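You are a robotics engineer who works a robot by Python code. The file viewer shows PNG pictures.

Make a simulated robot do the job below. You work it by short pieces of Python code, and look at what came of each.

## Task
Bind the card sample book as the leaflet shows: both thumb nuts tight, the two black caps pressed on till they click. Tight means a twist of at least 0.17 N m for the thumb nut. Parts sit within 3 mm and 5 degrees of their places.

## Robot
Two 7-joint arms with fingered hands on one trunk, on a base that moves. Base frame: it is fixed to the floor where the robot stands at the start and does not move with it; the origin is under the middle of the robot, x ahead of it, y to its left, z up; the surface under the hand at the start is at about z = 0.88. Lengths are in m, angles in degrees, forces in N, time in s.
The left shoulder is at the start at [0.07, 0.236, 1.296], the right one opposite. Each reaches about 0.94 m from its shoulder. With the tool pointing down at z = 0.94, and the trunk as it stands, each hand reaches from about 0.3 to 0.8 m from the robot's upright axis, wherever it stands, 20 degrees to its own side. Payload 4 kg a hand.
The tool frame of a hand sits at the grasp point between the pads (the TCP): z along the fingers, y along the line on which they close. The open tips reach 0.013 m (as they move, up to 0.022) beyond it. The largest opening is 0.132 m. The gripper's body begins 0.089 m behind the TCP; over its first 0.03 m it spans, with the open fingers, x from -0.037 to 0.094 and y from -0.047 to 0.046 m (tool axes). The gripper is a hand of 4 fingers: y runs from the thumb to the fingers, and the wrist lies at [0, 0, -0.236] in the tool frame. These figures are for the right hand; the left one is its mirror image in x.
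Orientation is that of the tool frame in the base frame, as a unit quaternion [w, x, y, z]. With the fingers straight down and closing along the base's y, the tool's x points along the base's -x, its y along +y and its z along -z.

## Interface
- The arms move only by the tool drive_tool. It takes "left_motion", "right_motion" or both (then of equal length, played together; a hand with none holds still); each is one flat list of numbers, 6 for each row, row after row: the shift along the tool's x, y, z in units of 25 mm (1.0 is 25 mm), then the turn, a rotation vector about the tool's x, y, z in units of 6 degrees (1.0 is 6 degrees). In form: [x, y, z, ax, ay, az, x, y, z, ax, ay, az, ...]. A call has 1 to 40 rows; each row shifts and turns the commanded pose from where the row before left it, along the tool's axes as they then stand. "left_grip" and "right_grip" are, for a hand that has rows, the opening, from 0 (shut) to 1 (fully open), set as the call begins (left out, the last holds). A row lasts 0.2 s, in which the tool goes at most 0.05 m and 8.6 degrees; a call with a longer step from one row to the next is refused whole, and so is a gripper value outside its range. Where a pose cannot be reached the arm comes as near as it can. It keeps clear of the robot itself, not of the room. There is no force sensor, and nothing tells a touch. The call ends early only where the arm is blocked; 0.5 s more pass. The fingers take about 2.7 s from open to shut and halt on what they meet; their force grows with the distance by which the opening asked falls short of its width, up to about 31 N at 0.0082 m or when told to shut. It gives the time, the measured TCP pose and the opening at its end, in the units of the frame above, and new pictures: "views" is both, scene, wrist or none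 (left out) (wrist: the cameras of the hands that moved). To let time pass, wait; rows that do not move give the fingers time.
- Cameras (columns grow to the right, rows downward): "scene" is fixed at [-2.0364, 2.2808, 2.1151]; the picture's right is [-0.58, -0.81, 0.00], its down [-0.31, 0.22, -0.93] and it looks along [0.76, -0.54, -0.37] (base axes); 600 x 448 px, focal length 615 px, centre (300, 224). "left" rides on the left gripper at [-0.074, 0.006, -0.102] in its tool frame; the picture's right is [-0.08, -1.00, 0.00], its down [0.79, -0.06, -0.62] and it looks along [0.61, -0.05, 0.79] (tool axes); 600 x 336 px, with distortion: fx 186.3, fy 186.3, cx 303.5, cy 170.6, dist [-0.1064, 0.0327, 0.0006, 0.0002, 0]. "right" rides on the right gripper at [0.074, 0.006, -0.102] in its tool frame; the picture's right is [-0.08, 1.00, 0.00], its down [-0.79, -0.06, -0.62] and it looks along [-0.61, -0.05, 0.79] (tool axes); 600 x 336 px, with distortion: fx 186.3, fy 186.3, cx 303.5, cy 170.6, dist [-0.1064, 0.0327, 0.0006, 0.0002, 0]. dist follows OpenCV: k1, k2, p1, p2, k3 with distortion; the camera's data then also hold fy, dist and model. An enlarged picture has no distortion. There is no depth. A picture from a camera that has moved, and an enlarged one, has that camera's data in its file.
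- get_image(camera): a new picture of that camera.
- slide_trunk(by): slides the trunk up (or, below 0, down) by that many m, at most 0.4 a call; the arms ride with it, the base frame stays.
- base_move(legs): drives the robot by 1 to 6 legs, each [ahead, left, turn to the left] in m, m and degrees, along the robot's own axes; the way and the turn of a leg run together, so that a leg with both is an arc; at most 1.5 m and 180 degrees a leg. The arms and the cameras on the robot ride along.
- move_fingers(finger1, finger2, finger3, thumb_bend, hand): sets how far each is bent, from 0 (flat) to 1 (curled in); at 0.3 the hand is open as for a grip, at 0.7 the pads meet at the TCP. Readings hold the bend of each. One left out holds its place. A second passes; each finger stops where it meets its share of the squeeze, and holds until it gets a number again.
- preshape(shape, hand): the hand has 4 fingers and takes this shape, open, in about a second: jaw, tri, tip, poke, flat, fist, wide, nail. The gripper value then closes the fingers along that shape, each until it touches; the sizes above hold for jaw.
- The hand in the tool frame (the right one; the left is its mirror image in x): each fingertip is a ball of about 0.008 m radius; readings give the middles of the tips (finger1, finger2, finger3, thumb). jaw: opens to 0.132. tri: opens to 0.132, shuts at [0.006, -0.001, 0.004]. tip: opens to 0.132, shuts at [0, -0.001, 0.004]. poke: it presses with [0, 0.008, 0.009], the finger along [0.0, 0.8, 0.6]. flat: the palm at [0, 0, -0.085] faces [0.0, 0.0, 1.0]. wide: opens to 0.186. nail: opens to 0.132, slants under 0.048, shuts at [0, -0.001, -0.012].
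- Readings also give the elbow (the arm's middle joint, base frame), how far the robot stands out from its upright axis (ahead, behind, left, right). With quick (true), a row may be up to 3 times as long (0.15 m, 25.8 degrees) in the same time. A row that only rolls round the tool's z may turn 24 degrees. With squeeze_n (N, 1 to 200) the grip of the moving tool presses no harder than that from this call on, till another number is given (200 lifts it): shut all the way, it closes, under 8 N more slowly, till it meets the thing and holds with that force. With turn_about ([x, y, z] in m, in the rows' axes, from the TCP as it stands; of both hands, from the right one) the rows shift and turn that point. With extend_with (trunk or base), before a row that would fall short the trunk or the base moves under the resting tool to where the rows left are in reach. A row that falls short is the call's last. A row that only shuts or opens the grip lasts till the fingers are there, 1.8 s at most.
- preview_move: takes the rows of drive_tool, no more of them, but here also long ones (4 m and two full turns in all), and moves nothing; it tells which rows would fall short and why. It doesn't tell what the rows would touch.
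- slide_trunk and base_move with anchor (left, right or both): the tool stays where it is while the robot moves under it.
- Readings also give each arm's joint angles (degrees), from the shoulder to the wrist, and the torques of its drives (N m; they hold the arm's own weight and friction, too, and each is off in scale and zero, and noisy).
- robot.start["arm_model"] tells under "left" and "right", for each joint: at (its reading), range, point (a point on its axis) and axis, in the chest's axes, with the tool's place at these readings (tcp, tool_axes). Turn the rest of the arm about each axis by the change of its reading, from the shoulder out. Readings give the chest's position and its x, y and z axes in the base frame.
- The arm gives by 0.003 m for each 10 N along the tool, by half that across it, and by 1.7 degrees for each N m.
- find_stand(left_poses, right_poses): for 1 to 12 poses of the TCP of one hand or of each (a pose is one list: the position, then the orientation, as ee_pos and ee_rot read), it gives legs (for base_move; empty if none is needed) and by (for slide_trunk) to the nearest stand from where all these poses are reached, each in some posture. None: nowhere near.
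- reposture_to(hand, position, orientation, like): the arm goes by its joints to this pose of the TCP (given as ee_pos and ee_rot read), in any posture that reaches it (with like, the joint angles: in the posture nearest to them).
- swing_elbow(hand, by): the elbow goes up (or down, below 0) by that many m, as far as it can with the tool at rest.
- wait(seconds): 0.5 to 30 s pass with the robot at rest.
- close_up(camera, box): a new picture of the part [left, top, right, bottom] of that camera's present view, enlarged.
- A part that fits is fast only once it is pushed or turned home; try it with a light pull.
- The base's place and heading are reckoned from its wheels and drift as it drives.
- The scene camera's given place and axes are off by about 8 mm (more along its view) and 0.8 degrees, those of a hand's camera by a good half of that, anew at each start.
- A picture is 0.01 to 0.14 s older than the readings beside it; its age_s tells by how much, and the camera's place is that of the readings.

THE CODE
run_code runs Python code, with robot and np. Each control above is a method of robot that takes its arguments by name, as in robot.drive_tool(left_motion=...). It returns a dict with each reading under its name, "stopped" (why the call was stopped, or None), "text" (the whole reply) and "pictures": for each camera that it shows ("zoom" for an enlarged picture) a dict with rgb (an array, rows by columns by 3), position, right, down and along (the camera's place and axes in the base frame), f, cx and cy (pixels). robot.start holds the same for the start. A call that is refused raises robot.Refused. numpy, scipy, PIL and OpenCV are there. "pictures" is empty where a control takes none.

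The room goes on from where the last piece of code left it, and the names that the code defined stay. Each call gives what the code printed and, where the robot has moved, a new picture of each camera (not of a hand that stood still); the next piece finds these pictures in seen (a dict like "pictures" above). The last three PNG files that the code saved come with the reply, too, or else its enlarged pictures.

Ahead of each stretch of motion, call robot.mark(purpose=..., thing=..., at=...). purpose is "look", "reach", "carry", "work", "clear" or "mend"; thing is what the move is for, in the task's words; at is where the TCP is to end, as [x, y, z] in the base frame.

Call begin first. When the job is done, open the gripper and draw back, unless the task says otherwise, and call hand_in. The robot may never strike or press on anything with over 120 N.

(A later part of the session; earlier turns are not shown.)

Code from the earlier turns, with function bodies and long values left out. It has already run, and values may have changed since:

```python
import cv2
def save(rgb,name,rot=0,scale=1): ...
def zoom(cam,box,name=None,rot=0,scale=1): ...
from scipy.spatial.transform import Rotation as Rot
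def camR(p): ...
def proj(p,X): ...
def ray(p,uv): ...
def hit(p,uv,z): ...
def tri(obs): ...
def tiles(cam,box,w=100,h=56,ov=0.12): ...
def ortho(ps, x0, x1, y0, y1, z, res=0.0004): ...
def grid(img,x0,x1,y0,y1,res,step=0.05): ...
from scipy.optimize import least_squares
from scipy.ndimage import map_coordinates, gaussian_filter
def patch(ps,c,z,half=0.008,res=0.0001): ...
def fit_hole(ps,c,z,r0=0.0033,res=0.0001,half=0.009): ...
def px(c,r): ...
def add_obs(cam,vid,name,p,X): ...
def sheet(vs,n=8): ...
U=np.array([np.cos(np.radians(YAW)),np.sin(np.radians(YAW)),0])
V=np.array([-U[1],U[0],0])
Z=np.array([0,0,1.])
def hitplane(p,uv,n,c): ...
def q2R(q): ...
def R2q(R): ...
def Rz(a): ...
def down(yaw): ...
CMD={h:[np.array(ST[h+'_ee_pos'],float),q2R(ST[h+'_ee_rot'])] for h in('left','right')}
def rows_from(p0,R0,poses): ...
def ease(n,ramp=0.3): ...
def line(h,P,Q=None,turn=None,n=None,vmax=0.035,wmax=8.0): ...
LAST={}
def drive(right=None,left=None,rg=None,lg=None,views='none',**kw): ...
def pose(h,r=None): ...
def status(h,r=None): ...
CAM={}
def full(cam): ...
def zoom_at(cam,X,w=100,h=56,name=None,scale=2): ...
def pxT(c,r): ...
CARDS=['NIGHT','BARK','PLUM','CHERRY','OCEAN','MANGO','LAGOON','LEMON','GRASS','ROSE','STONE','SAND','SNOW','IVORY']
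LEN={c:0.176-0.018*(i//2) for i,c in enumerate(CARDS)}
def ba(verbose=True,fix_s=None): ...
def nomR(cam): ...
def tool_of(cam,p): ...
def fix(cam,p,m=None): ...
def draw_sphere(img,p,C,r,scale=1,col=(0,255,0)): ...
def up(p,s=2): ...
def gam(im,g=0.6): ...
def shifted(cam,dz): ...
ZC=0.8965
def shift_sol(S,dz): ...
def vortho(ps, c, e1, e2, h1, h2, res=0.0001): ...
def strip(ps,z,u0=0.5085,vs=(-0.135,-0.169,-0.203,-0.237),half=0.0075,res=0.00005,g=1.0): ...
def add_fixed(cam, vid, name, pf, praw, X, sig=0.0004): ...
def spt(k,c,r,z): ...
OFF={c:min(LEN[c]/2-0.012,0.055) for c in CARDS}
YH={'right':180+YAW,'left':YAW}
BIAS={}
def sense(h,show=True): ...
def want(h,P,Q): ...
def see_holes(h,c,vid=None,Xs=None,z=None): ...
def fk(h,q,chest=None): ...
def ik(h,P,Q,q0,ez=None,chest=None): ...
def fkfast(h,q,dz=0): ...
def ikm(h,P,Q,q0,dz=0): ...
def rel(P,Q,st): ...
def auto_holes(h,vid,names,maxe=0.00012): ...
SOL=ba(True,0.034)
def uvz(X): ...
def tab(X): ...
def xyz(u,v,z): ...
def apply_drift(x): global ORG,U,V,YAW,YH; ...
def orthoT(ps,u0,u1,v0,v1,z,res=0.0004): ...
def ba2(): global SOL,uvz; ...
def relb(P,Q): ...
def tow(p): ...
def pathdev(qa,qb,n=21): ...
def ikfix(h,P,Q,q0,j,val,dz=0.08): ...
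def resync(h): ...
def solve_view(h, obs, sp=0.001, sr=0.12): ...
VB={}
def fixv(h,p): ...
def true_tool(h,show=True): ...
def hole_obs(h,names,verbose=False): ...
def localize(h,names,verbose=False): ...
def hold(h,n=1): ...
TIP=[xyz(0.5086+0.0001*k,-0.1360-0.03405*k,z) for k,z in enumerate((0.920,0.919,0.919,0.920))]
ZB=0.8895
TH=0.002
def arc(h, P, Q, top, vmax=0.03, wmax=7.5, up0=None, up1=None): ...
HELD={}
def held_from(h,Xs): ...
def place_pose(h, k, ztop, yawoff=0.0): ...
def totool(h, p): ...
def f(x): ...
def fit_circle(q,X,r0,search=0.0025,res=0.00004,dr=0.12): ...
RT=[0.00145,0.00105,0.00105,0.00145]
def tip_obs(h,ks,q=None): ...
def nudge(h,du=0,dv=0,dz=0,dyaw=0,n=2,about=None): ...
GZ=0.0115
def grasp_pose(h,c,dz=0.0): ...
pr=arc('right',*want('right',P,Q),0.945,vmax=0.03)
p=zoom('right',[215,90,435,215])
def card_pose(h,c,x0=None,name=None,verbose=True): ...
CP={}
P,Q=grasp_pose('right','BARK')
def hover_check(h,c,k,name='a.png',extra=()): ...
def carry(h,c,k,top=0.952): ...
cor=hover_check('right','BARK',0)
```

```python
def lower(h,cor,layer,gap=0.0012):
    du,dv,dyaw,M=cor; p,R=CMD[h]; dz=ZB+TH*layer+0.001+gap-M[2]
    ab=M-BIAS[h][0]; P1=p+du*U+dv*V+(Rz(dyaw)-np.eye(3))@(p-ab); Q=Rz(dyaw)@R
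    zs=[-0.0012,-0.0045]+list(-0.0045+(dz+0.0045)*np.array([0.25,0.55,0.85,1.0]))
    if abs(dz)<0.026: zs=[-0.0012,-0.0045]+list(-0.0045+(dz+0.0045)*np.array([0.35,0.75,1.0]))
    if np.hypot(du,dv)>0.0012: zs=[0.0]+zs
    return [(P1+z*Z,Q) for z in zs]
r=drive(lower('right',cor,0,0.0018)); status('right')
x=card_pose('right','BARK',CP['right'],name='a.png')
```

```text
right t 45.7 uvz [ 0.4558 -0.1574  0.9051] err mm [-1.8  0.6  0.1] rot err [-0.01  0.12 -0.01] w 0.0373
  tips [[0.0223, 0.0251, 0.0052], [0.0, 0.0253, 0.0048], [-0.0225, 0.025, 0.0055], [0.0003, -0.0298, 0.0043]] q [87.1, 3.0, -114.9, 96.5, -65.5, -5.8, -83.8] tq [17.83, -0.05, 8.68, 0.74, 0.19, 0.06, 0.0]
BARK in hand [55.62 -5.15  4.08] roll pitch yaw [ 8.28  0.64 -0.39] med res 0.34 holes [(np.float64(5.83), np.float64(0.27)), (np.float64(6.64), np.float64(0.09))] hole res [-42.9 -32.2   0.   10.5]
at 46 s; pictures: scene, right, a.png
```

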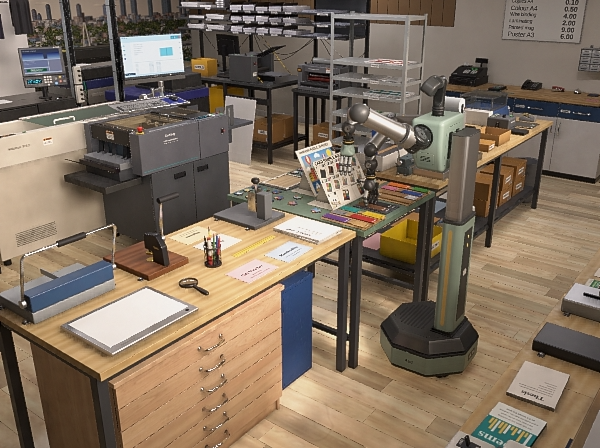

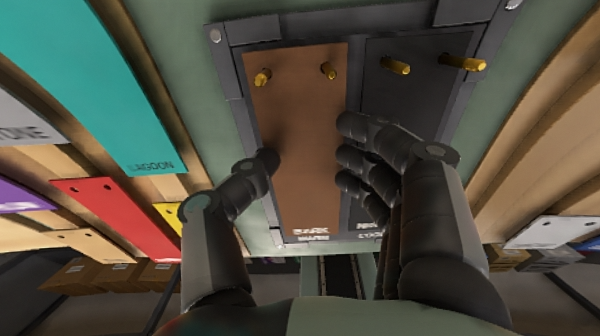

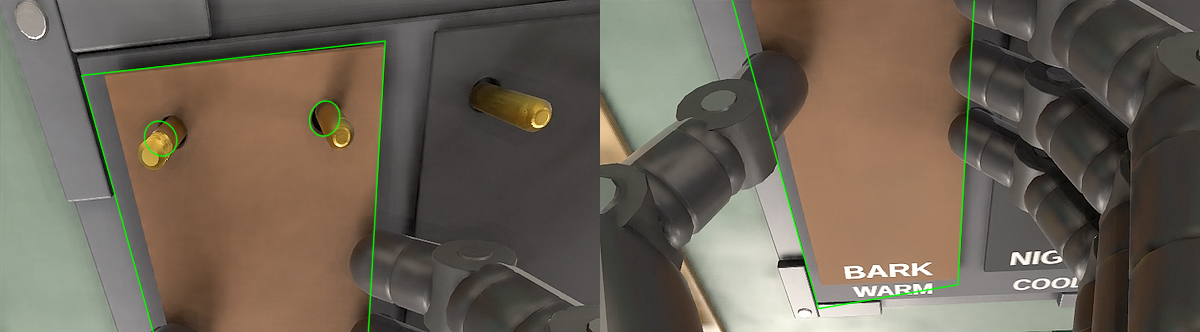

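```python
WOPEN=0.060
def grasp_pose(h,c,dz=0.0):
    u,v,a=SOL['C'][c]; return xyz(u-OFF[c],v+(-0.0025 if h=='right' else 0.0025),ZC+GZ+dz),down(YH[h]+np.degrees(a))
robot.mark(purpose='clear',thing='BARK card',at=list(xyz(0.454,-0.158,0.945)))
r=drive(hold('right',1),rg=0.047/0.132); status('right')
BIAS['left']=(np.zeros(3),np.eye(3))
robot.mark(purpose='reach',thing='PLUM card',at=list(grasp_pose('left','PLUM')[0]))
pr=arc('right',*want('right',*grasp_pose('right','OCEAN',0.035)),0.955,vmax=0.035)
Pl,Ql=grasp_pose('left','PLUM',0.012)
pl=line('left',Pl,Ql,vmax=0.03); print(len(pr),len(pl))
r=drive(pr,pl,rg=WOPEN/0.132,lg=WOPEN/0.132); status('right'); status('left')
localize('left',['PLUM','STONE','LAGOON','CHERRY'],True)
p=zoom('left',[180,90,400,215]); save(gam(up(p,2)),'a.png')
```

```text
right t 46.6 uvz [ 0.4581 -0.1577  0.9061] err mm [0.5 0.2 1.1] rot err [-0.01  0.12 -0.01] w 0.0465
  tips [[0.0229, 0.0319, 0.0058], [0.0005, 0.0321, 0.004], [-0.0229, 0.0313, 0.0051], [0.0, -0.0329, 0.0031]] q [87.1, 3.0, -114.9, 96.3, -65.5, -5.8, -84.0] tq [17.79, 0.3, 8.51, 0.65, 0.11, 0.0, -0.07]
18 12
right t 51.3 uvz [ 0.3648 -0.5029  0.9427] err mm [-0.4  1.4  0.7] rot err [-0.04  0.1   0.14] w 0.0591
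  tips [[0.0228, 0.0377, 0.0051], [0.0001, 0.037, 0.0057], [-0.0224, 0.038, 0.0047], [0.0004, -0.038, 0.0032]] q [93.6, 69.8, -124.0, 135.4, -66.4, -20.5, -116.3] tq [9.31, -0.6, 7.0, 2.54, 0.07, -0.04, -0.07]
left t 51.3 uvz [0.5002 0.1368 0.9204] err mm [-1.1 -1.1  0.4] rot err [ 0.34 -0.05  0.05] w 0.06
  tips [[-0.0224, 0.0377, 0.0052], [-0.0002, 0.0382, 0.0048], [0.0224, 0.0389, 0.0054], [-0.0004, -0.039, 0.003]] q [93.6, 52.3, -122.3, 102.9, -60.8, -4.5, -133.7] tq [16.66, -1.75, 6.88, 0.7, 0.07, -0.01, -0.16]
PLUM 0 [0.75 0.48] 6.49 0.03 True
PLUM 1 [0.79 0.45] 6.45 0.05 True
STONE 0 [0.86 0.55] 6.43 0.07 True
STONE 1 [0.9  0.61] 6.47 0.06 True
LAGOON 0 [0.88 0.72] 6.41 0.08 True
LAGOON 1 [0.89 0.9 ] 6.33 0.07 True
CHERRY 0 [-6.47 -2.33] 8.58 0.4 False
CHERRY 1 [1.8  3.83] 8.58 0.33 False
n 6 rms 0.23
left true tcp [0.4984 0.1366 0.9202] bias [-0.51 -1.16  0.19] [ 0.3  -0.02  0.21] tilt [ 0.3  -0.02  0.45] | view corr [-0.72 -0.32  0.05] [-0.07  0.02 -0.04]
at 51 s; pictures: scene, right, left, a.png
```

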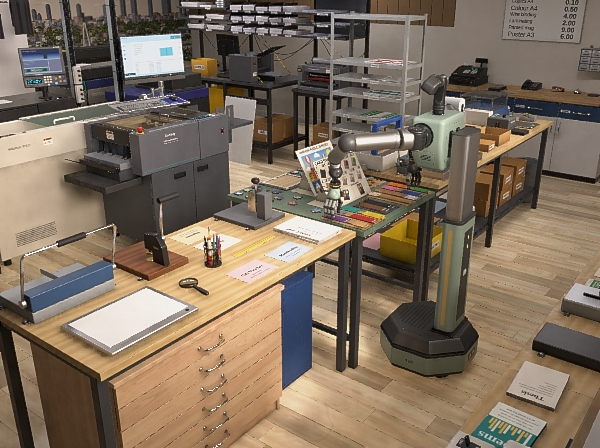

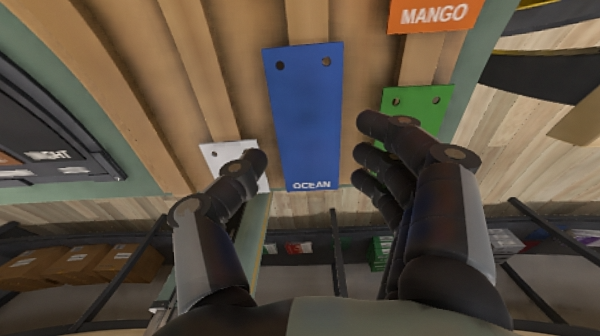

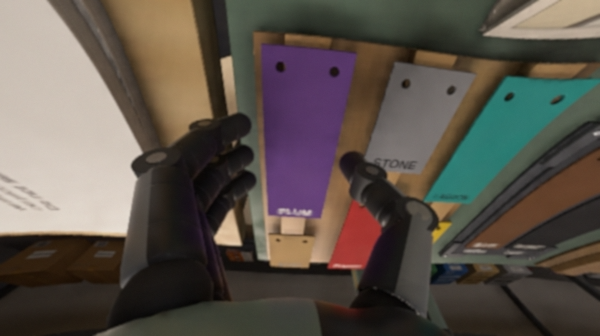

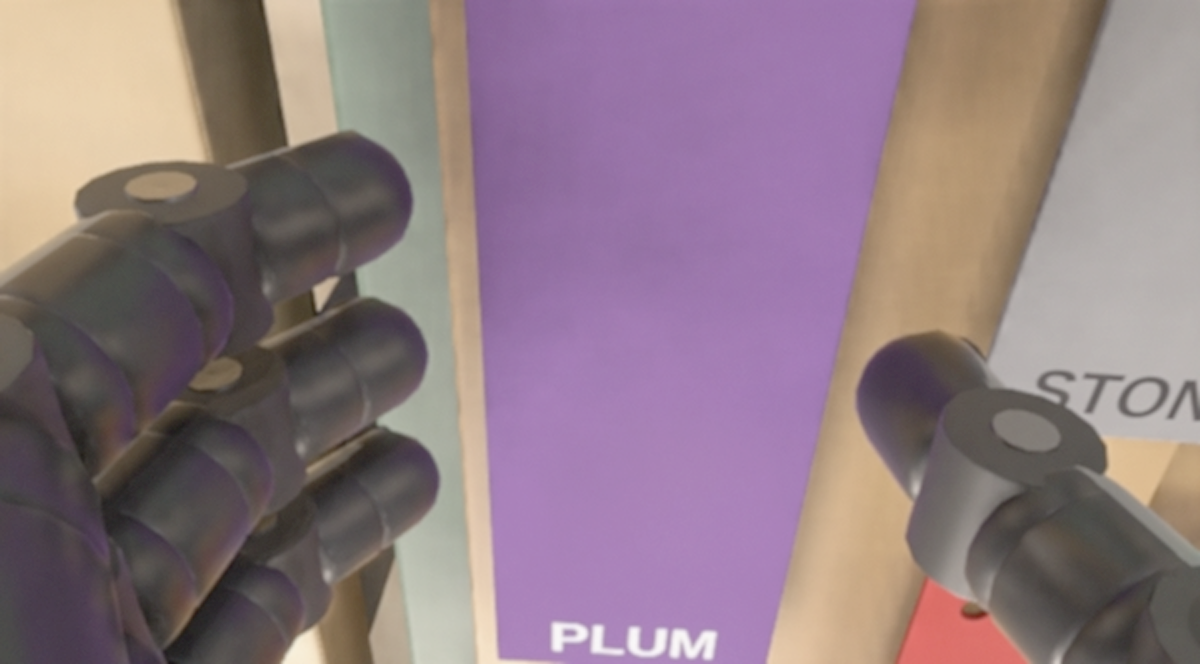

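```python
P,Q=grasp_pose('left','PLUM')
r=drive(None,line('left',*want('left',P,Q),n=3))
r=drive(None,hold('left',1),lg=0.0,squeeze_n=8); status('left')
robot.mark(purpose='carry',thing='PLUM card',at=list(xyz(0.4536,-0.217,0.906)))
r=drive(None,nudge('left',dz=0.014,n=3)); status('left')
x=card_pose('left','PLUM',[-0.055,-0.004,0.0125,0,0,0],name='a.png')
```

```text
left t 53.9 uvz [0.5019 0.1379 0.9078] err mm [ 0.1 -1.2 -0. ] rot err [0.08 0.01 0.04] w 0.0377
  tips [[-0.0234, 0.0246, 0.005], [-0.0002, 0.0258, 0.0042], [0.0226, 0.0252, 0.005], [-0.0003, -0.0314, 0.0045]] q [92.1, 52.1, -122.6, 101.4, -59.1, -4.5, -135.3] tq [16.09, -1.82, 6.73, 0.48, 0.17, 0.02, -0.19]
left t 54.8 uvz [0.5002 0.1381 0.9231] err mm [-1.6 -1.   1.3] rot err [ 0.06 -0.1   0.04] w 0.0377
  tips [[-0.0234, 0.0246, 0.005], [-0.0002, 0.0258, 0.0042], [0.0226, 0.0252, 0.005], [0.0002, -0.0301, 0.0039]] q [93.7, 52.9, -122.0, 102.8, -60.9, -4.0, -134.7] tq [16.57, -1.9, 7.0, 0.48, 0.03, 0.12, -0.14]
PLUM in hand [-55.45  -3.67  11.46] roll pitch yaw [ 0.58 -0.24 -0.03] med res 0.18 holes [(np.float64(6.41), np.float64(0.02)), (np.float64(6.5), np.float64(0.03))] hole res [ 0.7 -0.8 -0.3  0.9]
at 55 s; pictures: scene, left, a.png
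```

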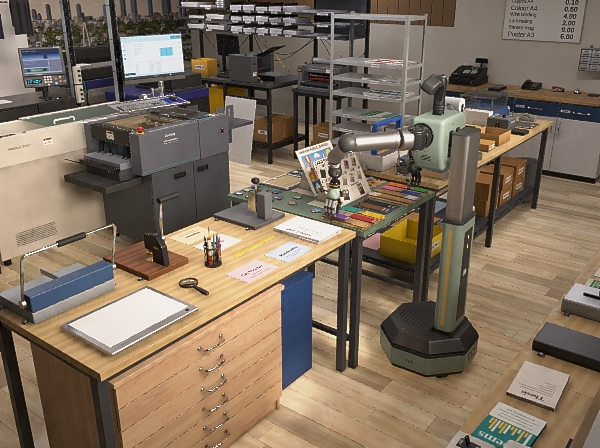

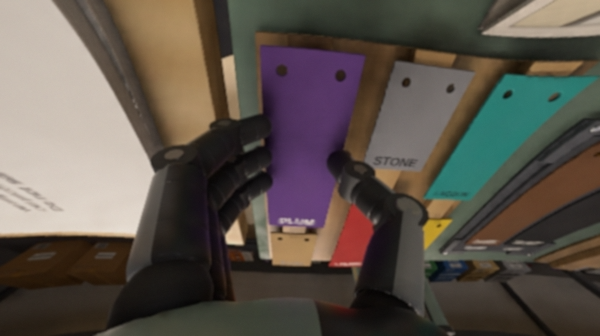

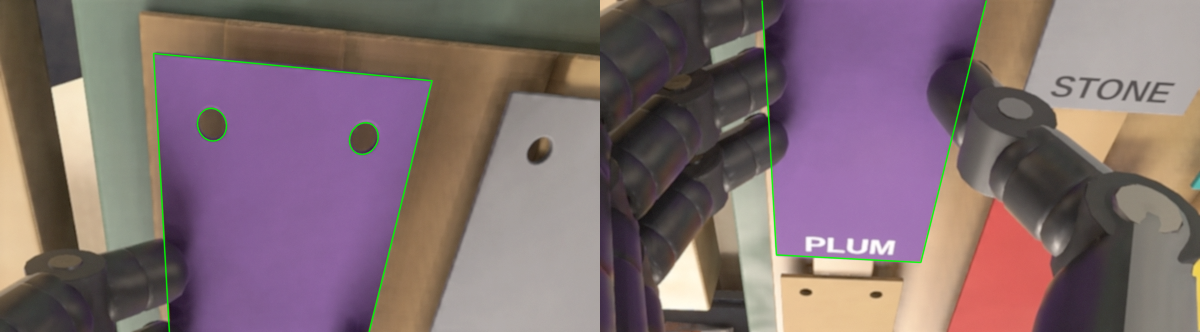

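```python
def go(h,poses,g=None,other=None,og=None,**kw):
    o='left' if h=='right' else 'right'
    d={h:poses,o:other}; gg={h:g,o:og}
    return drive(d['right'],d['left'],rg=gg['right'],lg=gg['left'],**kw)
r=go('left',carry('left','PLUM',2)); status('left')
cor=hover_check('left','PLUM',2); print(cor)
```

```text
left t 59.8 uvz [ 0.4561 -0.2175  0.9364] err mm [-0.2 -1.1 -0.1] rot err [ 0.19 -0.    0.13] w 0.0377
  tips [[-0.0234, 0.0246, 0.005], [-0.0002, 0.0258, 0.0042], [0.0226, 0.0252, 0.005], [0.0002, -0.0301, 0.0039]] q [87.7, 5.3, -110.1, 99.9, -70.1, -5.8, -88.9] tq [18.64, -1.03, 7.28, 1.28, 0.19, 0.12, -0.21]
PLUM in hand [-56.83  -2.8    6.27] roll pitch yaw [-3.73 -2.36 -0.72] med res 0.24 holes [(np.float64(6.25), np.float64(0.06)), (np.float64(6.05), np.float64(0.05))] hole res [-16.2  -3.5  -0.1 -26.9]
tip 0 [-0.12 -0.62] r 1.51 sc 0.76
tip 1 [-0.04 -0.52] r 1.01 sc 0.56
left true tcp [ 0.4528 -0.217   0.9363] bias [-1.12 -0.54 -0.19] [0.18 0.17 0.16] tilt [-0.13  0.19  0.09] | view corr [0.08 0.36 0.32] [ 0.01  0.   -0.05]
rms 0.22 hole mid - tip (mm) [[0.53, 1.37, 10.9], [0.95, 1.49, 7.77]]
(np.float64(-0.0007423790581929433), np.float64(-0.0014327881717403012), np.float64(-0.6993679281126545), array([ 0.55274698, -0.06958009,  0.92883157]))
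at 60 s; pictures: scene, left, a.png
```

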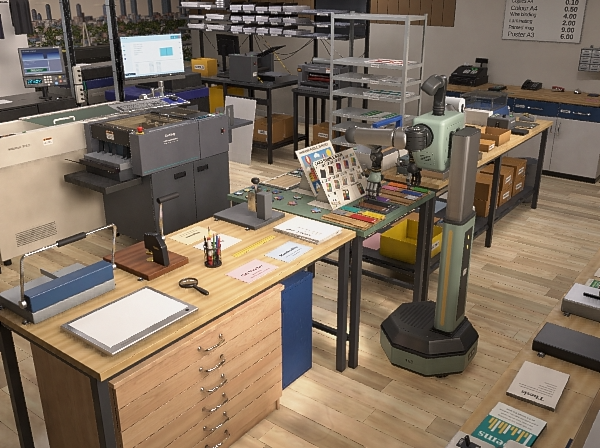

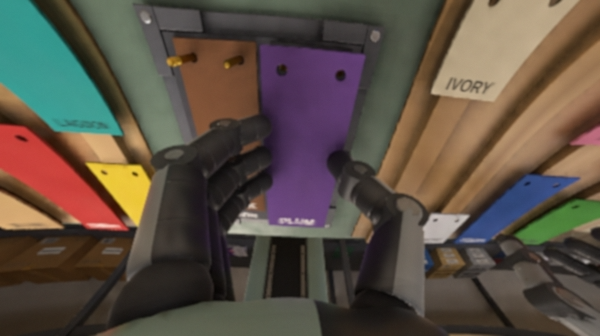

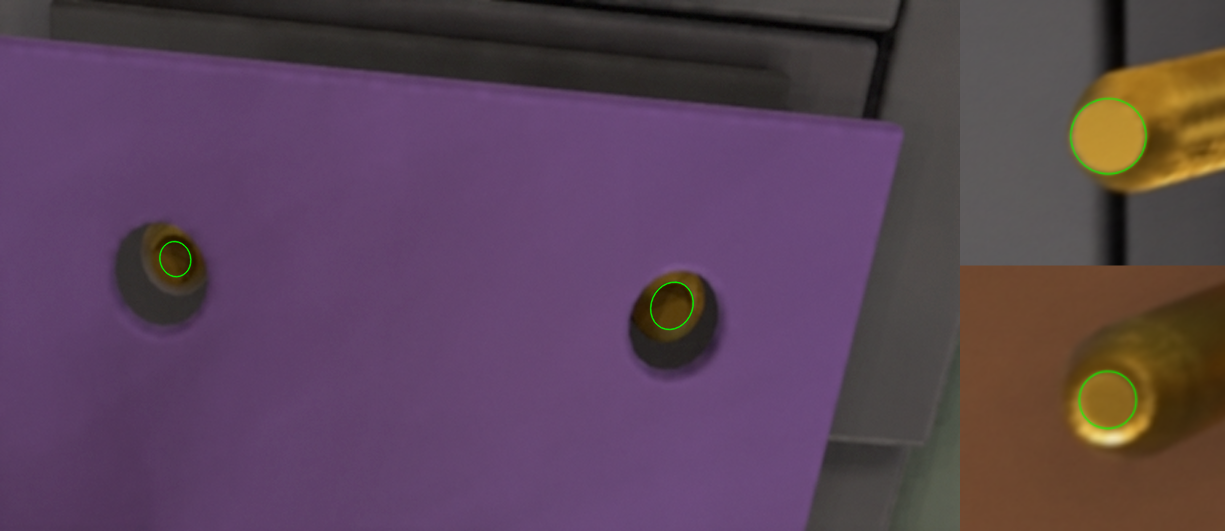

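```python
def card_pose(h,c,x0=None,name=None,verbose=True,spans=(0.003,0.0015,0.001),holes=True):
    L=LEN[c]; sx=1 if h=='right' else -1
    pa=zoom(h,[205,30,425,150]); pb=zoom(h,[205,130,425,250]); qs=[totool(h,pa),totool(h,pb)]
    fs=[gaussian_filter(np.sqrt(np.asarray(p['rgb'],float)+8),(0.8,0.8,0)) for p in(pa,pb)]
    x=np.array(NOM(h,c) if x0 is None else x0,float); xp=x.copy()
    def W(x,m): m=np.asarray(m,float); return x[:3]+np.stack([sx*m[...,0],m[...,1],0*m[...,0]],-1)@Rot.from_rotvec(x[3:]).as_matrix().T
    def pick(X):
        best=None
        for k,q in enumerate(qs):
            uv=proj(q,X);H,Wd=fs[k].shape[:2]; m=min(uv[0],Wd-uv[0],uv[1],H-uv[1])
            if best is None or m>best[0]: best=(m,k)
        return best
    ph=totool(h,zoom(h,[int(v) for v in np.r_[proj(totool(h,CAM[h]),x[:3])-[54,30],proj(totool(h,CAM[h]),x[:3])+[54,30]]])); qs2=qs+[ph]
    for it,span in enumerate(spans):
        obs=[]; Rc=Rot.from_rotvec(x[3:]).as_matrix(); T=np.diag([1,-1,-1.])@Rc.T; hol=[]
        for y in((-0.017,0.017) if holes else ()):
            X=W(x,(0,y)); q=dict(ph); q['position']=T@(q['position']-x[:3])
            for a in('right','down','along'): q[a]=T@q[a]
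            Y,d,e,v,_=fit_hole([q],T@(X-x[:3]),0.0,r0=0.0032,half=0.008 if it==0 else 0.0068); hol.append((2,proj(q,Y),(0,y),d,e))
        E=[]
        for sy in(-1,1):
            for a in np.arange(0.009,0.012-L+0.003,-0.003):
                xt=a+OFF[c]
                if (sy>0 and -0.046<xt<0.034) or (sy<0 and -0.050<xt<0.013): continue
                E.append((np.array([a,sy*0.029]),np.array([0,sy*1.])))
        for y in np.linspace(-0.012,0.008,8): E.append((np.array([0.012-L,y]),np.array([-1.,0])))
        for m,nrm in E:
            mg,k=pick(W(x,m))
            if mg<8: continue
            sp=min(span*2,0.003) if nrm[0] else span
            t=np.linspace(-sp,sp,121); uv=proj(qs[k],W(x,m+t[:,None]*nrm))
            pr=np.stack([map_coordinates(fs[k][...,j],[uv[:,1]-0.5,uv[:,0]-0.5],order=1,mode='nearest') for j in range(3)],1)
            g=np.linalg.norm(np.gradient(pr,axis=0),axis=1); j=np.argmax(g>0.4*g.max())
            while j+1<len(g) and g[j+1]>=g[j]*0.98: j+=1
            j0=max(0,j-8); j=j0+g[j0:j+1].argmax()
            obs.append((k,ray(qs[k],uv[j]),m,nrm))
        def f(y):
            R=Rot.from_rotvec(y[3:]).as_matrix(); out=[]
            def loc(k,d):
                o=R.T@(qs2[k]['position']-y[:3]); d=R.T@d; p=o-d*o[2]/d[2]; return np.array([sx*p[0],p[1]])
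            for k,uv,m,d,e in hol: out+=list((loc(k,ray(qs2[k],uv))-m)/0.00007)*4
            for k,d,m,nrm in obs: out.append((loc(k,d)-m)@nrm/(0.0003 if nrm[0] else 0.00015))
            return np.r_[out,(y[3:]-xp[3:])/np.radians(1.0),(y[2]-xp[2])/0.0007]
        s=least_squares(f,x,loss='cauchy' if it else 'soft_l1',x_scale=[.001,.001,.001,.01,.01,.01]); x=s.x
    if verbose: print(c,'in hand',(x[:3]*1000).round(2),'roll pitch yaw',np.degrees(x[3:]).round(2),'med res',np.median(np.abs(s.fun)).round(2),'holes',[(round(float(d)*1000,2),round(float(e)*1000,2)) for _,_,_,d,e in hol],'hole res',s.fun[[0,1,8,9]].round(1))
    ims=[]
    for p,q in zip((pa,pb),qs):
        im=gam(up(p,1),0.75); cs=np.array([(0.012,-0.029),(0.012,0.029),(0.012-L,0.029),(0.012-L,-0.029)])
        cv2.polylines(im,[np.round((proj(q,W(x,cs))-0.5)*16).astype(np.int32)],True,(0,255,0),1,cv2.LINE_AA,4)
        a=np.linspace(0,6.3,30)
        for y in(-0.017,0.017): cv2.polylines(im,[np.round((proj(q,W(x,np.stack([0.0032*np.cos(a),y+0.0032*np.sin(a)],1)))-0.5)*16).astype(np.int32)],True,(0,255,0),1,cv2.LINE_AA,4)
        ims.append(im)
    hh=min(i.shape[0] for i in ims); OV['card']=np.hstack([i[:hh] for i in ims])
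    if name: save(OV['card'],name)
    ys=(-0.017,0.017) if h=='right' else (0.017,-0.017)
    HELD[h]=np.array([W(x,(0,y)) for y in ys]); CP[h]=x
    return x
OV={}
def NOM(h,c): return [OFF[c],-0.0046,0.0126,0,0,0] if h=='right' else [-OFF[c],-0.0037,0.0115,0,0,0]
def hover_check(h,c,k,name='a.png',extra=(),x0=None):
    full(h); x=card_pose(h,c,x0)
    free=[0,1] if k==2 else [2,3]
    obs,vs=tip_obs(h,free)
    pz=zoom_at(h,(TIP[k]+TIP[k+1])/2); q=fix(h,pz)
    if extra: o2,_=hole_obs(h,extra); obs+=o2
    VB[h],e=solve_view(h,obs); P,R=true_tool(h)
    Hs=[P+R@(X+np.array([0,0,0.001])) for X in HELD[h]]; D=[uvz(Hs[i]-TIP[k+i]) for i in(0,1)]
    print('rms',round(e,2),'hole mid - tip (mm)',(np.array(D)*1000).round(2).tolist())
    im=gam(up(pz,1.6),0.8); qv=fixv(h,pz); a=np.linspace(0,6.3,30)[:,None]
    for j in(k,k+1): cv2.polylines(im,[np.round((proj(qv,TIP[j]+RT[j]*(np.cos(a)*U+np.sin(a)*V))*1.6-0.5)*16).astype(np.int32)],True,(0,255,0),1,cv2.LINE_AA,4)
    side=cv2.resize(np.vstack([cv2.resize(v,(200,200)) for v in vs]),(1200-im.shape[1],im.shape[0])); save(np.vstack([np.hstack([im,side]),cv2.resize(OV['card'],(1200,OV['card'].shape[0]))]),name)
    m=(D[0]+D[1])/2
    ax=R@Rot.from_rotvec(x[3:]).as_matrix()@np.array([1. if h=='right' else -1.,0,0]); dyaw=0.22-np.degrees(np.arctan2(ax@V,ax@U))
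    print('correction mm',round(-m[0]*1000,2),round(-m[1]*1000,2),'yaw',round(dyaw,2))
    return -m[0],-m[1],dyaw,(Hs[0]+Hs[1])/2
cor=hover_check('left','PLUM',2)
```

```text
PLUM in hand [-55.72  -3.66  11.04] roll pitch yaw [ 0.1  -0.23 -0.  ] med res 0.48 holes [(6.45, 0.06), (6.4, 0.05)] hole res [-0.  -0.8 -0.   0.1]
tip 0 [-0.12 -0.62] r 1.51 sc 0.76
tip 1 [-0.06 -0.52] r 1.01 sc 0.56
left true tcp [ 0.4528 -0.217   0.9363] bias [-1.1  -0.55 -0.2 ] [0.18 0.17 0.17] tilt [-0.12  0.19  0.1 ] | view corr [0.1  0.37 0.31] [ 0.01 -0.   -0.04]
rms 0.16 hole mid - tip (mm) [[-0.34, 0.54, 4.99], [-0.38, 0.59, 4.13]]
correction mm 0.36 -0.57 yaw 0.12
at 60 s; pictures: a.png
```

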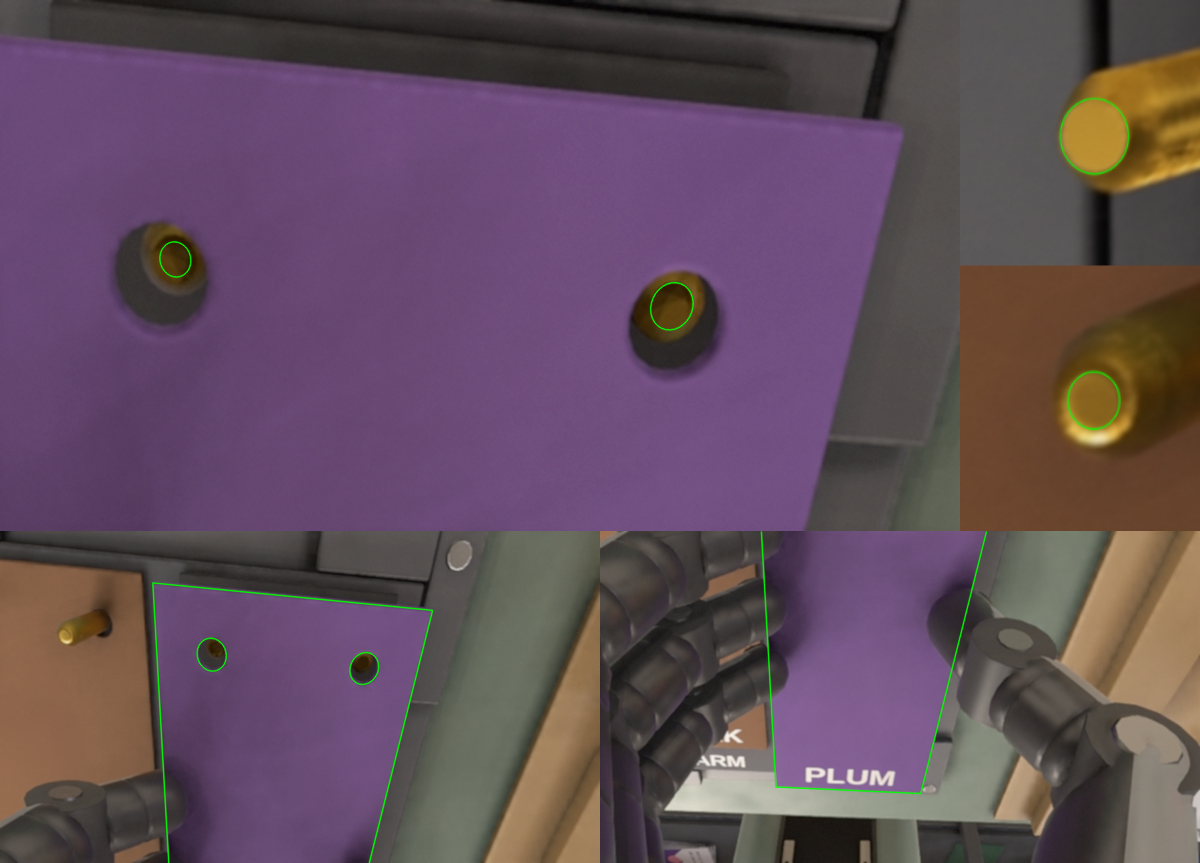

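```python
GZH={'right':0.0115,'left':0.0106}
def grasp_pose(h,c,dz=0.0):
    u,v,a=SOL['C'][c]; return xyz(u-OFF[c],v+(-0.0025 if h=='right' else 0.0022),ZC+GZH[h]+dz),down(YH[h]+np.degrees(a))
def through(h,k,name='b.png'):
    full(h); pz=zoom_at(h,(TIP[k]+TIP[k+1])/2-0.008*Z,w=130,h=72); obs,vs=tip_obs(h,[k,k+1],fix(h,pz)); save(gam(up(pz,1),0.8),name)
    return all(np.linalg.norm(Y-X)<0.0024 for X,_,Y in obs) and abs(np.linalg.norm(obs[0][2]-obs[1][2])-0.03405)<0.001
def set_down(h,c,k,cor,gap=0.0012):
    layer=CARDS.index(c)//2; w0=LAST[h+'_gripper_width']
    r=go(h,lower(h,cor,layer,gap)); w=r[h+'_gripper_width']; ok=through(h,k) and abs(w-w0)<0.002
    print('width',w0,w,'through',ok)
    if ok:
        robot.mark(purpose='clear',thing=c+' card',at=list(CMD[h][0]+0.04*Z))
        r=go(h,hold(h,1),0.048/0.132); print('open',r[h+'_gripper_width'])
    return ok
PB_={'right':(-0.0006,0.0010,0.0006,(0.0,0.08,-0.2)),'left':(-0.0006,-0.0011,0.0001,(0.2,0.0,0.15))}   # at the cards
HB_={'right':(-0.0011,0.0007,0.0011,(0.0,0.1,0.1)),'left':(-0.0011,-0.0006,-0.0002,(0.18,0.17,0.17))}    # at the posts
def setbias(h,T):
    a=T[h]; BIAS[h]=(a[0]*U+a[1]*V+a[2]*Z,Rot.from_rotvec(np.radians(a[3][0]*U+a[3][1]*V+a[3][2]*Z)).as_matrix())
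def reach_card(h,c,other=None,og=None,top=0.948):
    setbias(h,PB_); P,Q=grasp_pose(h,c)
    robot.mark(purpose='reach',thing=c+' card',at=list(P))
    r=go(h,arc(h,*want(h,P,Q),top,vmax=0.035,up1=0.014),WOPEN/0.132,other,og)
def check_grasp(h,c,near=()):
    P,R=localize(h,[c]+list(near),True); Pw,Qw=grasp_pose(h,c); d=uvz(Pw-P); print('to go mm',(d*1000).round(2)); return d
if set_down('left','PLUM',2,cor):
    reach_card('left','CHERRY'); status('left'); d=check_grasp('left','CHERRY',['LEMON'])
```

```text
tip 2 [0.9  0.52] r 1.13 sc 0.54
tip 3 [0.84 0.58] r 1.45 sc 0.52
width 0.0377 0.0377 through True
open 0.0481
left t 65.7 uvz [0.3797 0.052  0.9082] err mm [-1.3  0.   1.2] rot err [-0.03  0.03  0.  ] w 0.0595
  tips [[-0.023, 0.039, 0.0047], [0.0004, 0.0376, 0.0045], [0.0233, 0.0384, 0.0044], [-0.0001, -0.039, 0.0035]] q [88.3, 51.7, -122.5, 126.0, -61.9, -20.0, -113.5] tq [13.51, -0.61, 5.64, 2.82, 0.18, -0.04, -0.17]
CHERRY 0 [-0.76  0.09] 6.45 0.05 True
CHERRY 1 [-0.74  0.09] 6.44 0.06 True
LEMON 0 [-0.71  0.19] 6.51 0.06 True
LEMON 1 [-0.77  0.3 ] 6.41 0.08 True
n 4 rms 0.28
left true tcp [0.3775 0.0522 0.9064] bias [-1.05  0.27 -0.62] [0.01 0.12 0.09] tilt [-0.19  0.12  0.03] | view corr [0.76 0.01 0.11] [-0.04 -0.    0.04]
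to go mm [ 0.45 -1.37  0.72]
at 66 s; pictures: scene, left, b.png
```

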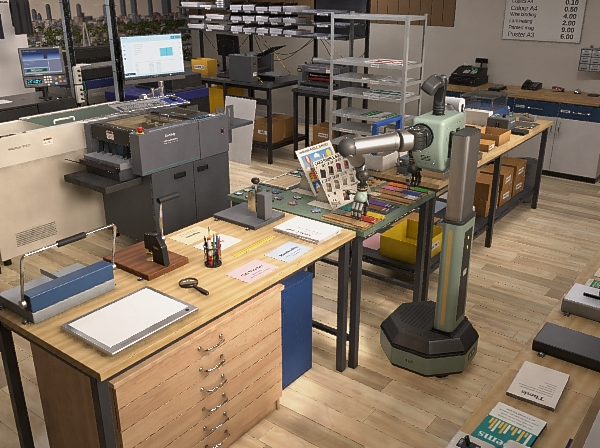

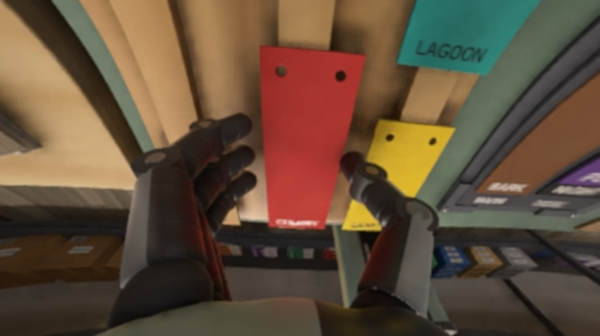

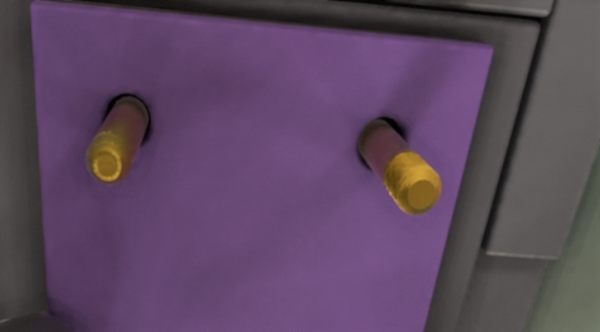

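```python
def take_and_carry(h,c,k,d):
    rows=hold(h,1)
    if abs(d[2])>0.0006 or abs(d[1])>0.0015: rows=nudge(h,0,d[1],d[2],n=1)*2
    r=go(h,rows,0.0,squeeze_n=8); w=r[h+'_gripper_width']; print('closed',w,r[h+'_fingertips'])
    if not 0.034<w<0.0405: print('unexpected width'); return None
    full(h); x0=np.array(NOM(h,c)); x0[0]+=d[0]*(1 if h=='right' else -1); x=card_pose(h,c,x0)
    # once lifted, the card settles at the nails
    n=NOM(h,c); HELD[h][:,2]=n[2]
    setbias(h,HB_); P,Q=place_pose(h,k,0.9252)
    robot.mark(purpose='carry',thing=c+' card',at=list(place_pose(h,k,ZB+TH*(CARDS.index(c)//2+1))[0]))
    r=go(h,arc(h,*want(h,P,Q),0.952,vmax=0.03,up0=0.012)); w2=r[h+'_gripper_width']; print('carried',w2)
    x0=np.array(n); x0[:2]=x[:2]; x0[5]=x[5]
    return hover_check(h,c,k,x0=x0)
cor=take_and_carry('left','CHERRY',0,d)
```

```text
closed 0.0433 [[-0.0227, 0.0293, 0.0046], [0.0004, 0.0293, 0.0056], [0.0225, 0.0283, 0.0044], [0.0004, -0.0323, 0.0041]]
unexpected width
at 67 s; pictures: scene, left
```

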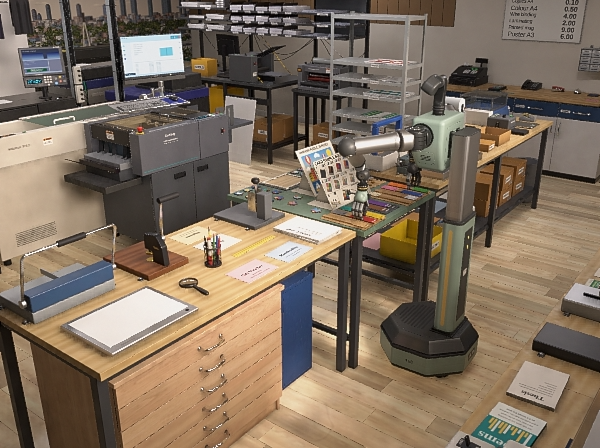

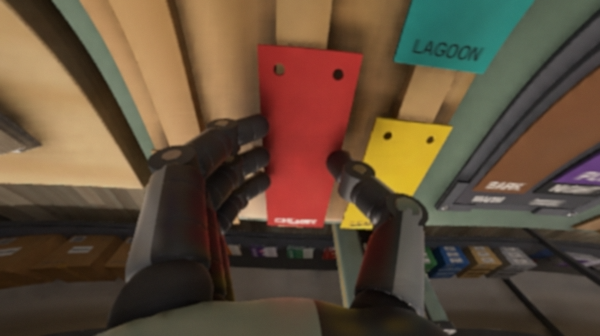

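```python
r=robot.get_image(camera='left'); print({k:v for k,v in r.items() if k not in('pictures',)})
full('left'); x=card_pose('left','CHERRY',[-0.055,-0.002,0.0105,0,0,0],name='a.png')
```

```text
{'stopped': None, 'text': 'taken', 'taken': ''}
CHERRY in hand [-55.93  -2.17  11.34] roll pitch yaw [ 0.31 -0.36 -0.2 ] med res 0.36 holes [(6.42, 0.04), (6.45, 0.04)] hole res [-0.2 -0.2  0.2 -0.1]
at 67 s; pictures: a.png
```

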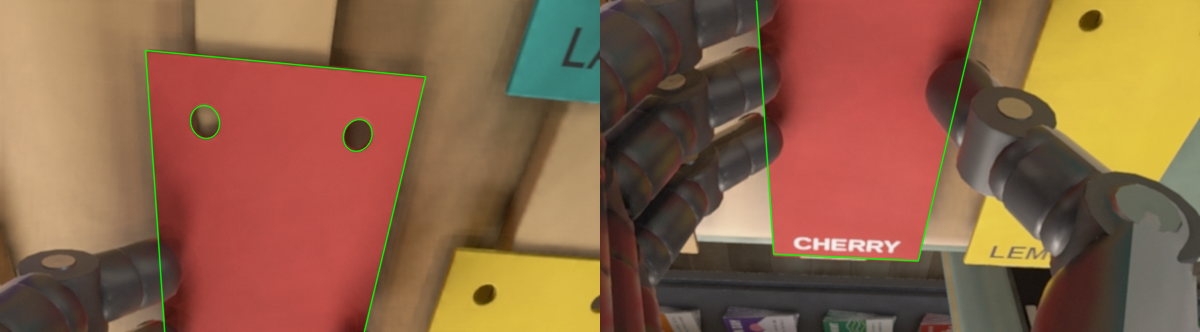

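```python
def carry_check(h,c,k,x):
    n=NOM(h,c); HELD[h][:,2]=n[2]
    setbias(h,HB_); P,Q=place_pose(h,k,0.9252)
    robot.mark(purpose='carry',thing=c+' card',at=list(place_pose(h,k,ZB+TH*(CARDS.index(c)//2+1))[0]))
    r=go(h,arc(h,*want(h,P,Q),0.952,vmax=0.03,up0=0.012)); w2=r[h+'_gripper_width']; print('carried',w2,r[h+'_fingertips'])
    x0=np.array(n,float); x0[:2]=x[:2]; x0[5]=x[5]
    return hover_check(h,c,k,x0=x0)
def take_and_carry(h,c,k,d):
    rows=hold(h,1)
    if abs(d[2])>0.0006 or abs(d[1])>0.0015: rows=nudge(h,0,d[1],d[2],n=1)*5
    r=go(h,rows,0.0,squeeze_n=8); w=r[h+'_gripper_width']; print('closed',w,r[h+'_fingertips'])
    if not 0.034<w<0.0415: print('unexpected width'); return None
    full(h); x0=np.array(NOM(h,c),float); x0[0]+=d[0]*(1 if h=='right' else -1); x0[1]+=0.001; x=card_pose(h,c,x0)
    return carry_check(h,c,k,x)
cor=carry_check('left','CHERRY',0,x)
```

```text
carried 0.0365 [[-0.0233, 0.0258, 0.0048], [-0.0001, 0.0254, 0.0057], [0.0224, 0.026, 0.0049], [0.0, -0.0294, 0.0044]]
CHERRY in hand [-56.07  -2.75  11.45] roll pitch yaw [ 0.41 -0.32  0.02] med res 0.38 holes [(6.49, 0.05), (6.49, 0.03)] hole res [-0.   0.1 -0.1  0.1]
tip 2 [0.42 0.86] r 1.01 sc 0.47
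tip 3 [0.46 1.02] r 1.51 sc 0.64
left true tcp [ 0.4524 -0.1509  0.9363] bias [-1.44 -0.69 -0.57] [-0.23  0.19 -0.28] tilt [-0.42  0.02 -0.48] | view corr [-0.31 -0.58  0.46] [-0.03  0.01 -0.02]
rms 0.1 hole mid - tip (mm) [[-0.03, -1.23, 3.64], [-0.43, -1.17, 5.13]]
correction mm 0.23 1.2 yaw 0.71
at 70 s; pictures: scene, left, a.png
```

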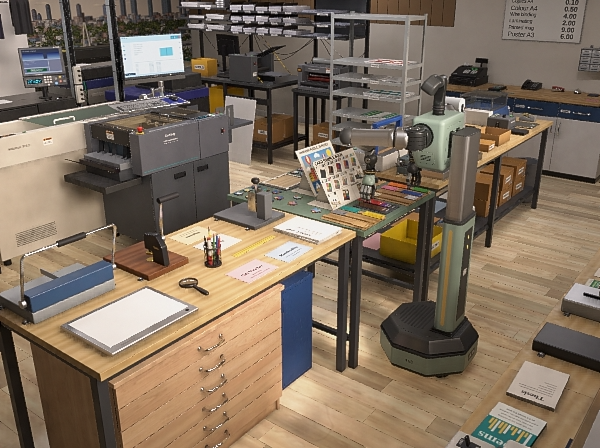

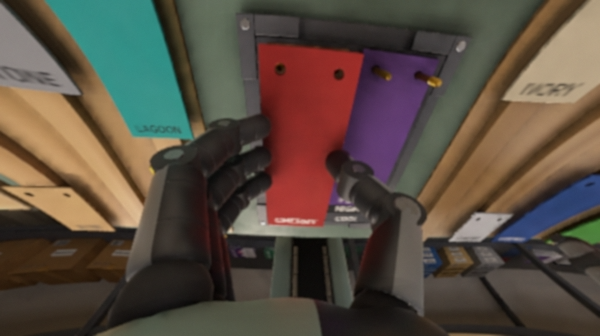

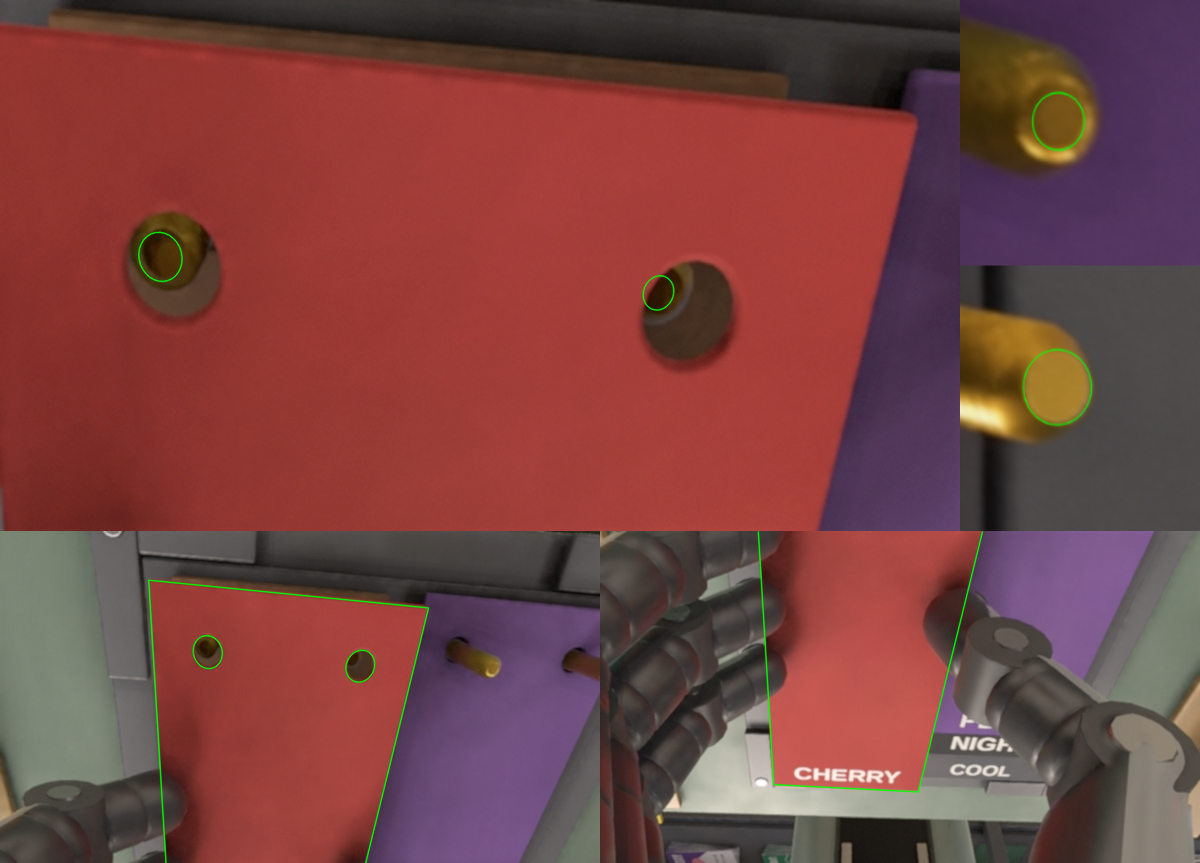

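```python
def swap_hands(h,cwait,c):
    # h leaves the book for its next card; the other hand comes down to card c
    o='left' if h=='right' else 'right'
    setbias(h,PB_); setbias(o,PB_); P,Q=grasp_pose(o,c)
    robot.mark(purpose='reach',thing=c+' card',at=list(P))
    ph=arc(h,*want(h,*grasp_pose(h,cwait,0.035)),0.958,vmax=0.035)
    po=line(o,*want(o,P,Q),vmax=0.015); po=hold(o,max(0,len(ph)-len(po)))+po
    go(h,ph,WOPEN/0.132,po,WOPEN/0.132)
if set_down('left','CHERRY',0,cor):
    swap_hands('left','LAGOON','OCEAN'); status('right'); d=check_grasp('right','OCEAN',['SNOW','GRASS'])
```

```text
tip 0 [-0.38  0.2 ] r 1.45 sc 0.47
tip 1 [-0.48  0.18] r 1.05 sc 0.56
width 0.0365 0.0365 through True
open 0.0478
right t 75.1 uvz [ 0.3647 -0.5057  0.907 ] err mm [ 0.1 -0.9 -0.4] rot err [0.11 0.06 0.07] w 0.0591
  tips [[0.0228, 0.0377, 0.0051], [0.0001, 0.037, 0.0057], [-0.0224, 0.038, 0.0047], [0.0004, -0.038, 0.0032]] q [86.7, 68.6, -122.8, 131.4, -62.2, -23.9, -120.6] tq [10.48, 1.1, 6.55, 3.4, 0.12, 0.09, -0.12]
OCEAN 0 [ 0.31 -0.17] 6.34 0.05 True
OCEAN 1 [ 0.4  -0.04] 6.28 0.02 True
SNOW 0 [ 0.49 -0.29] 6.63 0.07 True
SNOW 1 [ 6.15 -0.28] 6.54 0.34 False
GRASS 0 [-0.29  6.47] 8.14 0.38 False
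GRASS 1 [ 0.31 -0.01] 6.68 0.06 True
n 4 rms 0.42
right true tcp [ 0.3627 -0.5037  0.9081] bias [0.56 1.12 0.66] [0.11 0.27 0.1 ] tilt [0.11 0.19 0.54] | view corr [-0.35  0.02  0.2 ] [ 0.04 -0.02  0.  ]
to go mm [-1.16 -0.12 -0.06]
at 75 s; pictures: scene, right, left, b.png
```

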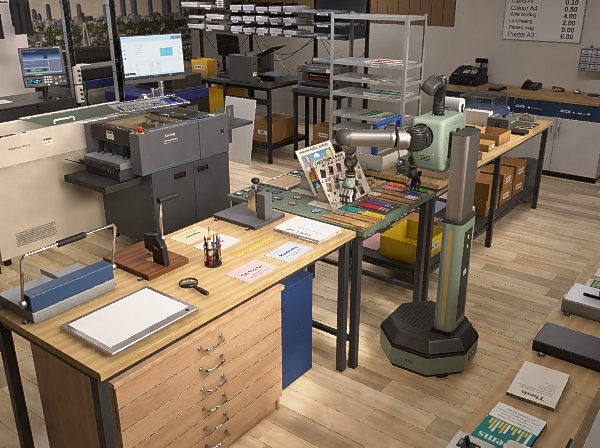

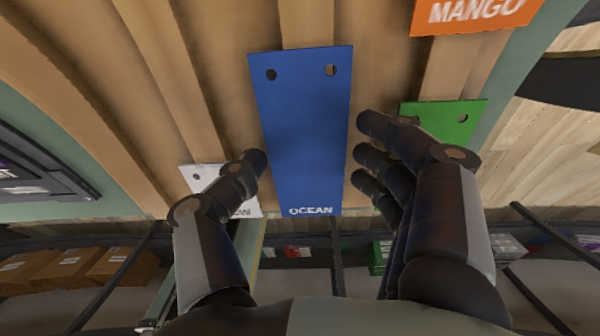

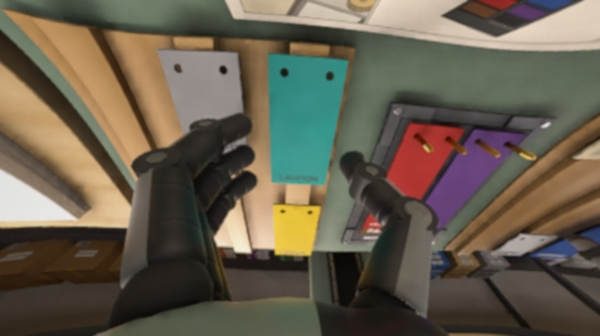

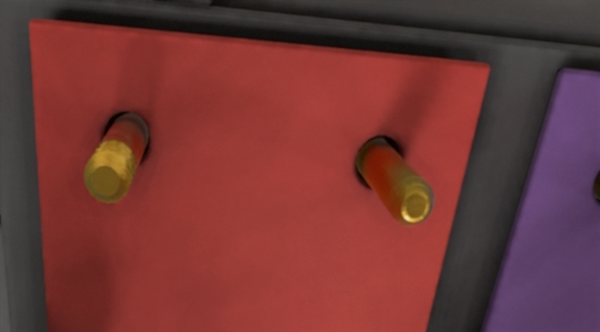

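```python
OTHER=[None]
def carry_check(h,c,k,x):
    n=NOM(h,c); HELD[h][:,2]=n[2]
    setbias(h,HB_); P,Q=place_pose(h,k,0.9252)
    robot.mark(purpose='carry',thing=c+' card',at=list(place_pose(h,k,ZB+TH*(CARDS.index(c)//2+1))[0]))
    oth=OTHER[0]; OTHER[0]=None
    r=go(h,arc(h,*want(h,P,Q),0.952,vmax=0.03,up0=0.012),None,oth); w2=r[h+'_gripper_width']; print('carried',w2,r[h+'_fingertips'])
    x0=np.array(n,float); x0[:2]=x[:2]; x0[5]=x[5]
    return hover_check(h,c,k,x0=x0)
OTHER[0]=line('left',CMD['left'][0]+0.07*V+0.01*Z,n=8)
cor=take_and_carry('right','OCEAN',2,d)
```

```text
closed 0.0342 [[0.0227, 0.0247, 0.0057], [0.0004, 0.025, 0.0057], [-0.023, 0.0255, 0.0063], [0.0002, -0.03, 0.0036]]
OCEAN in hand [54.13 -4.21 12.93] roll pitch yaw [0.22 0.05 0.07] med res 0.43 holes [(6.34, 0.05), (6.32, 0.02)] hole res [-0.1 -0.6  0.1  0.2]
carried 0.0374 [[0.0233, 0.0263, 0.005], [-0.0002, 0.0264, 0.0048], [-0.0232, 0.0254, 0.0048], [0.0002, -0.03, 0.0036]]
OCEAN in hand [54.16 -3.88 12.12] roll pitch yaw [-1.12 -0.07 -0.02] med res 0.29 holes [(6.57, 0.05), (6.46, 0.05)] hole res [-0.2 -0.4  0.1 -0. ]
tip 0 [1.54 0.28] r 1.51 sc 0.67
tip 1 [1.56 0.22] r 1.05 sc 0.85
right true tcp [ 0.4553 -0.2248  0.9382] bias [-0.49  1.46  1.53] [0.12 0.08 0.01] tilt [ 0.12 -0.02  0.15] | view corr [-1.51 -0.12 -0.15] [-0.02  0.03  0.  ]
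rms 0.08 hole mid - tip (mm) [[0.65, 0.34, 5.85], [0.65, 0.4, 5.44]]
correction mm -0.65 -0.37 yaw 0.05
at 81 s; pictures: scene, right, left, a.png
```

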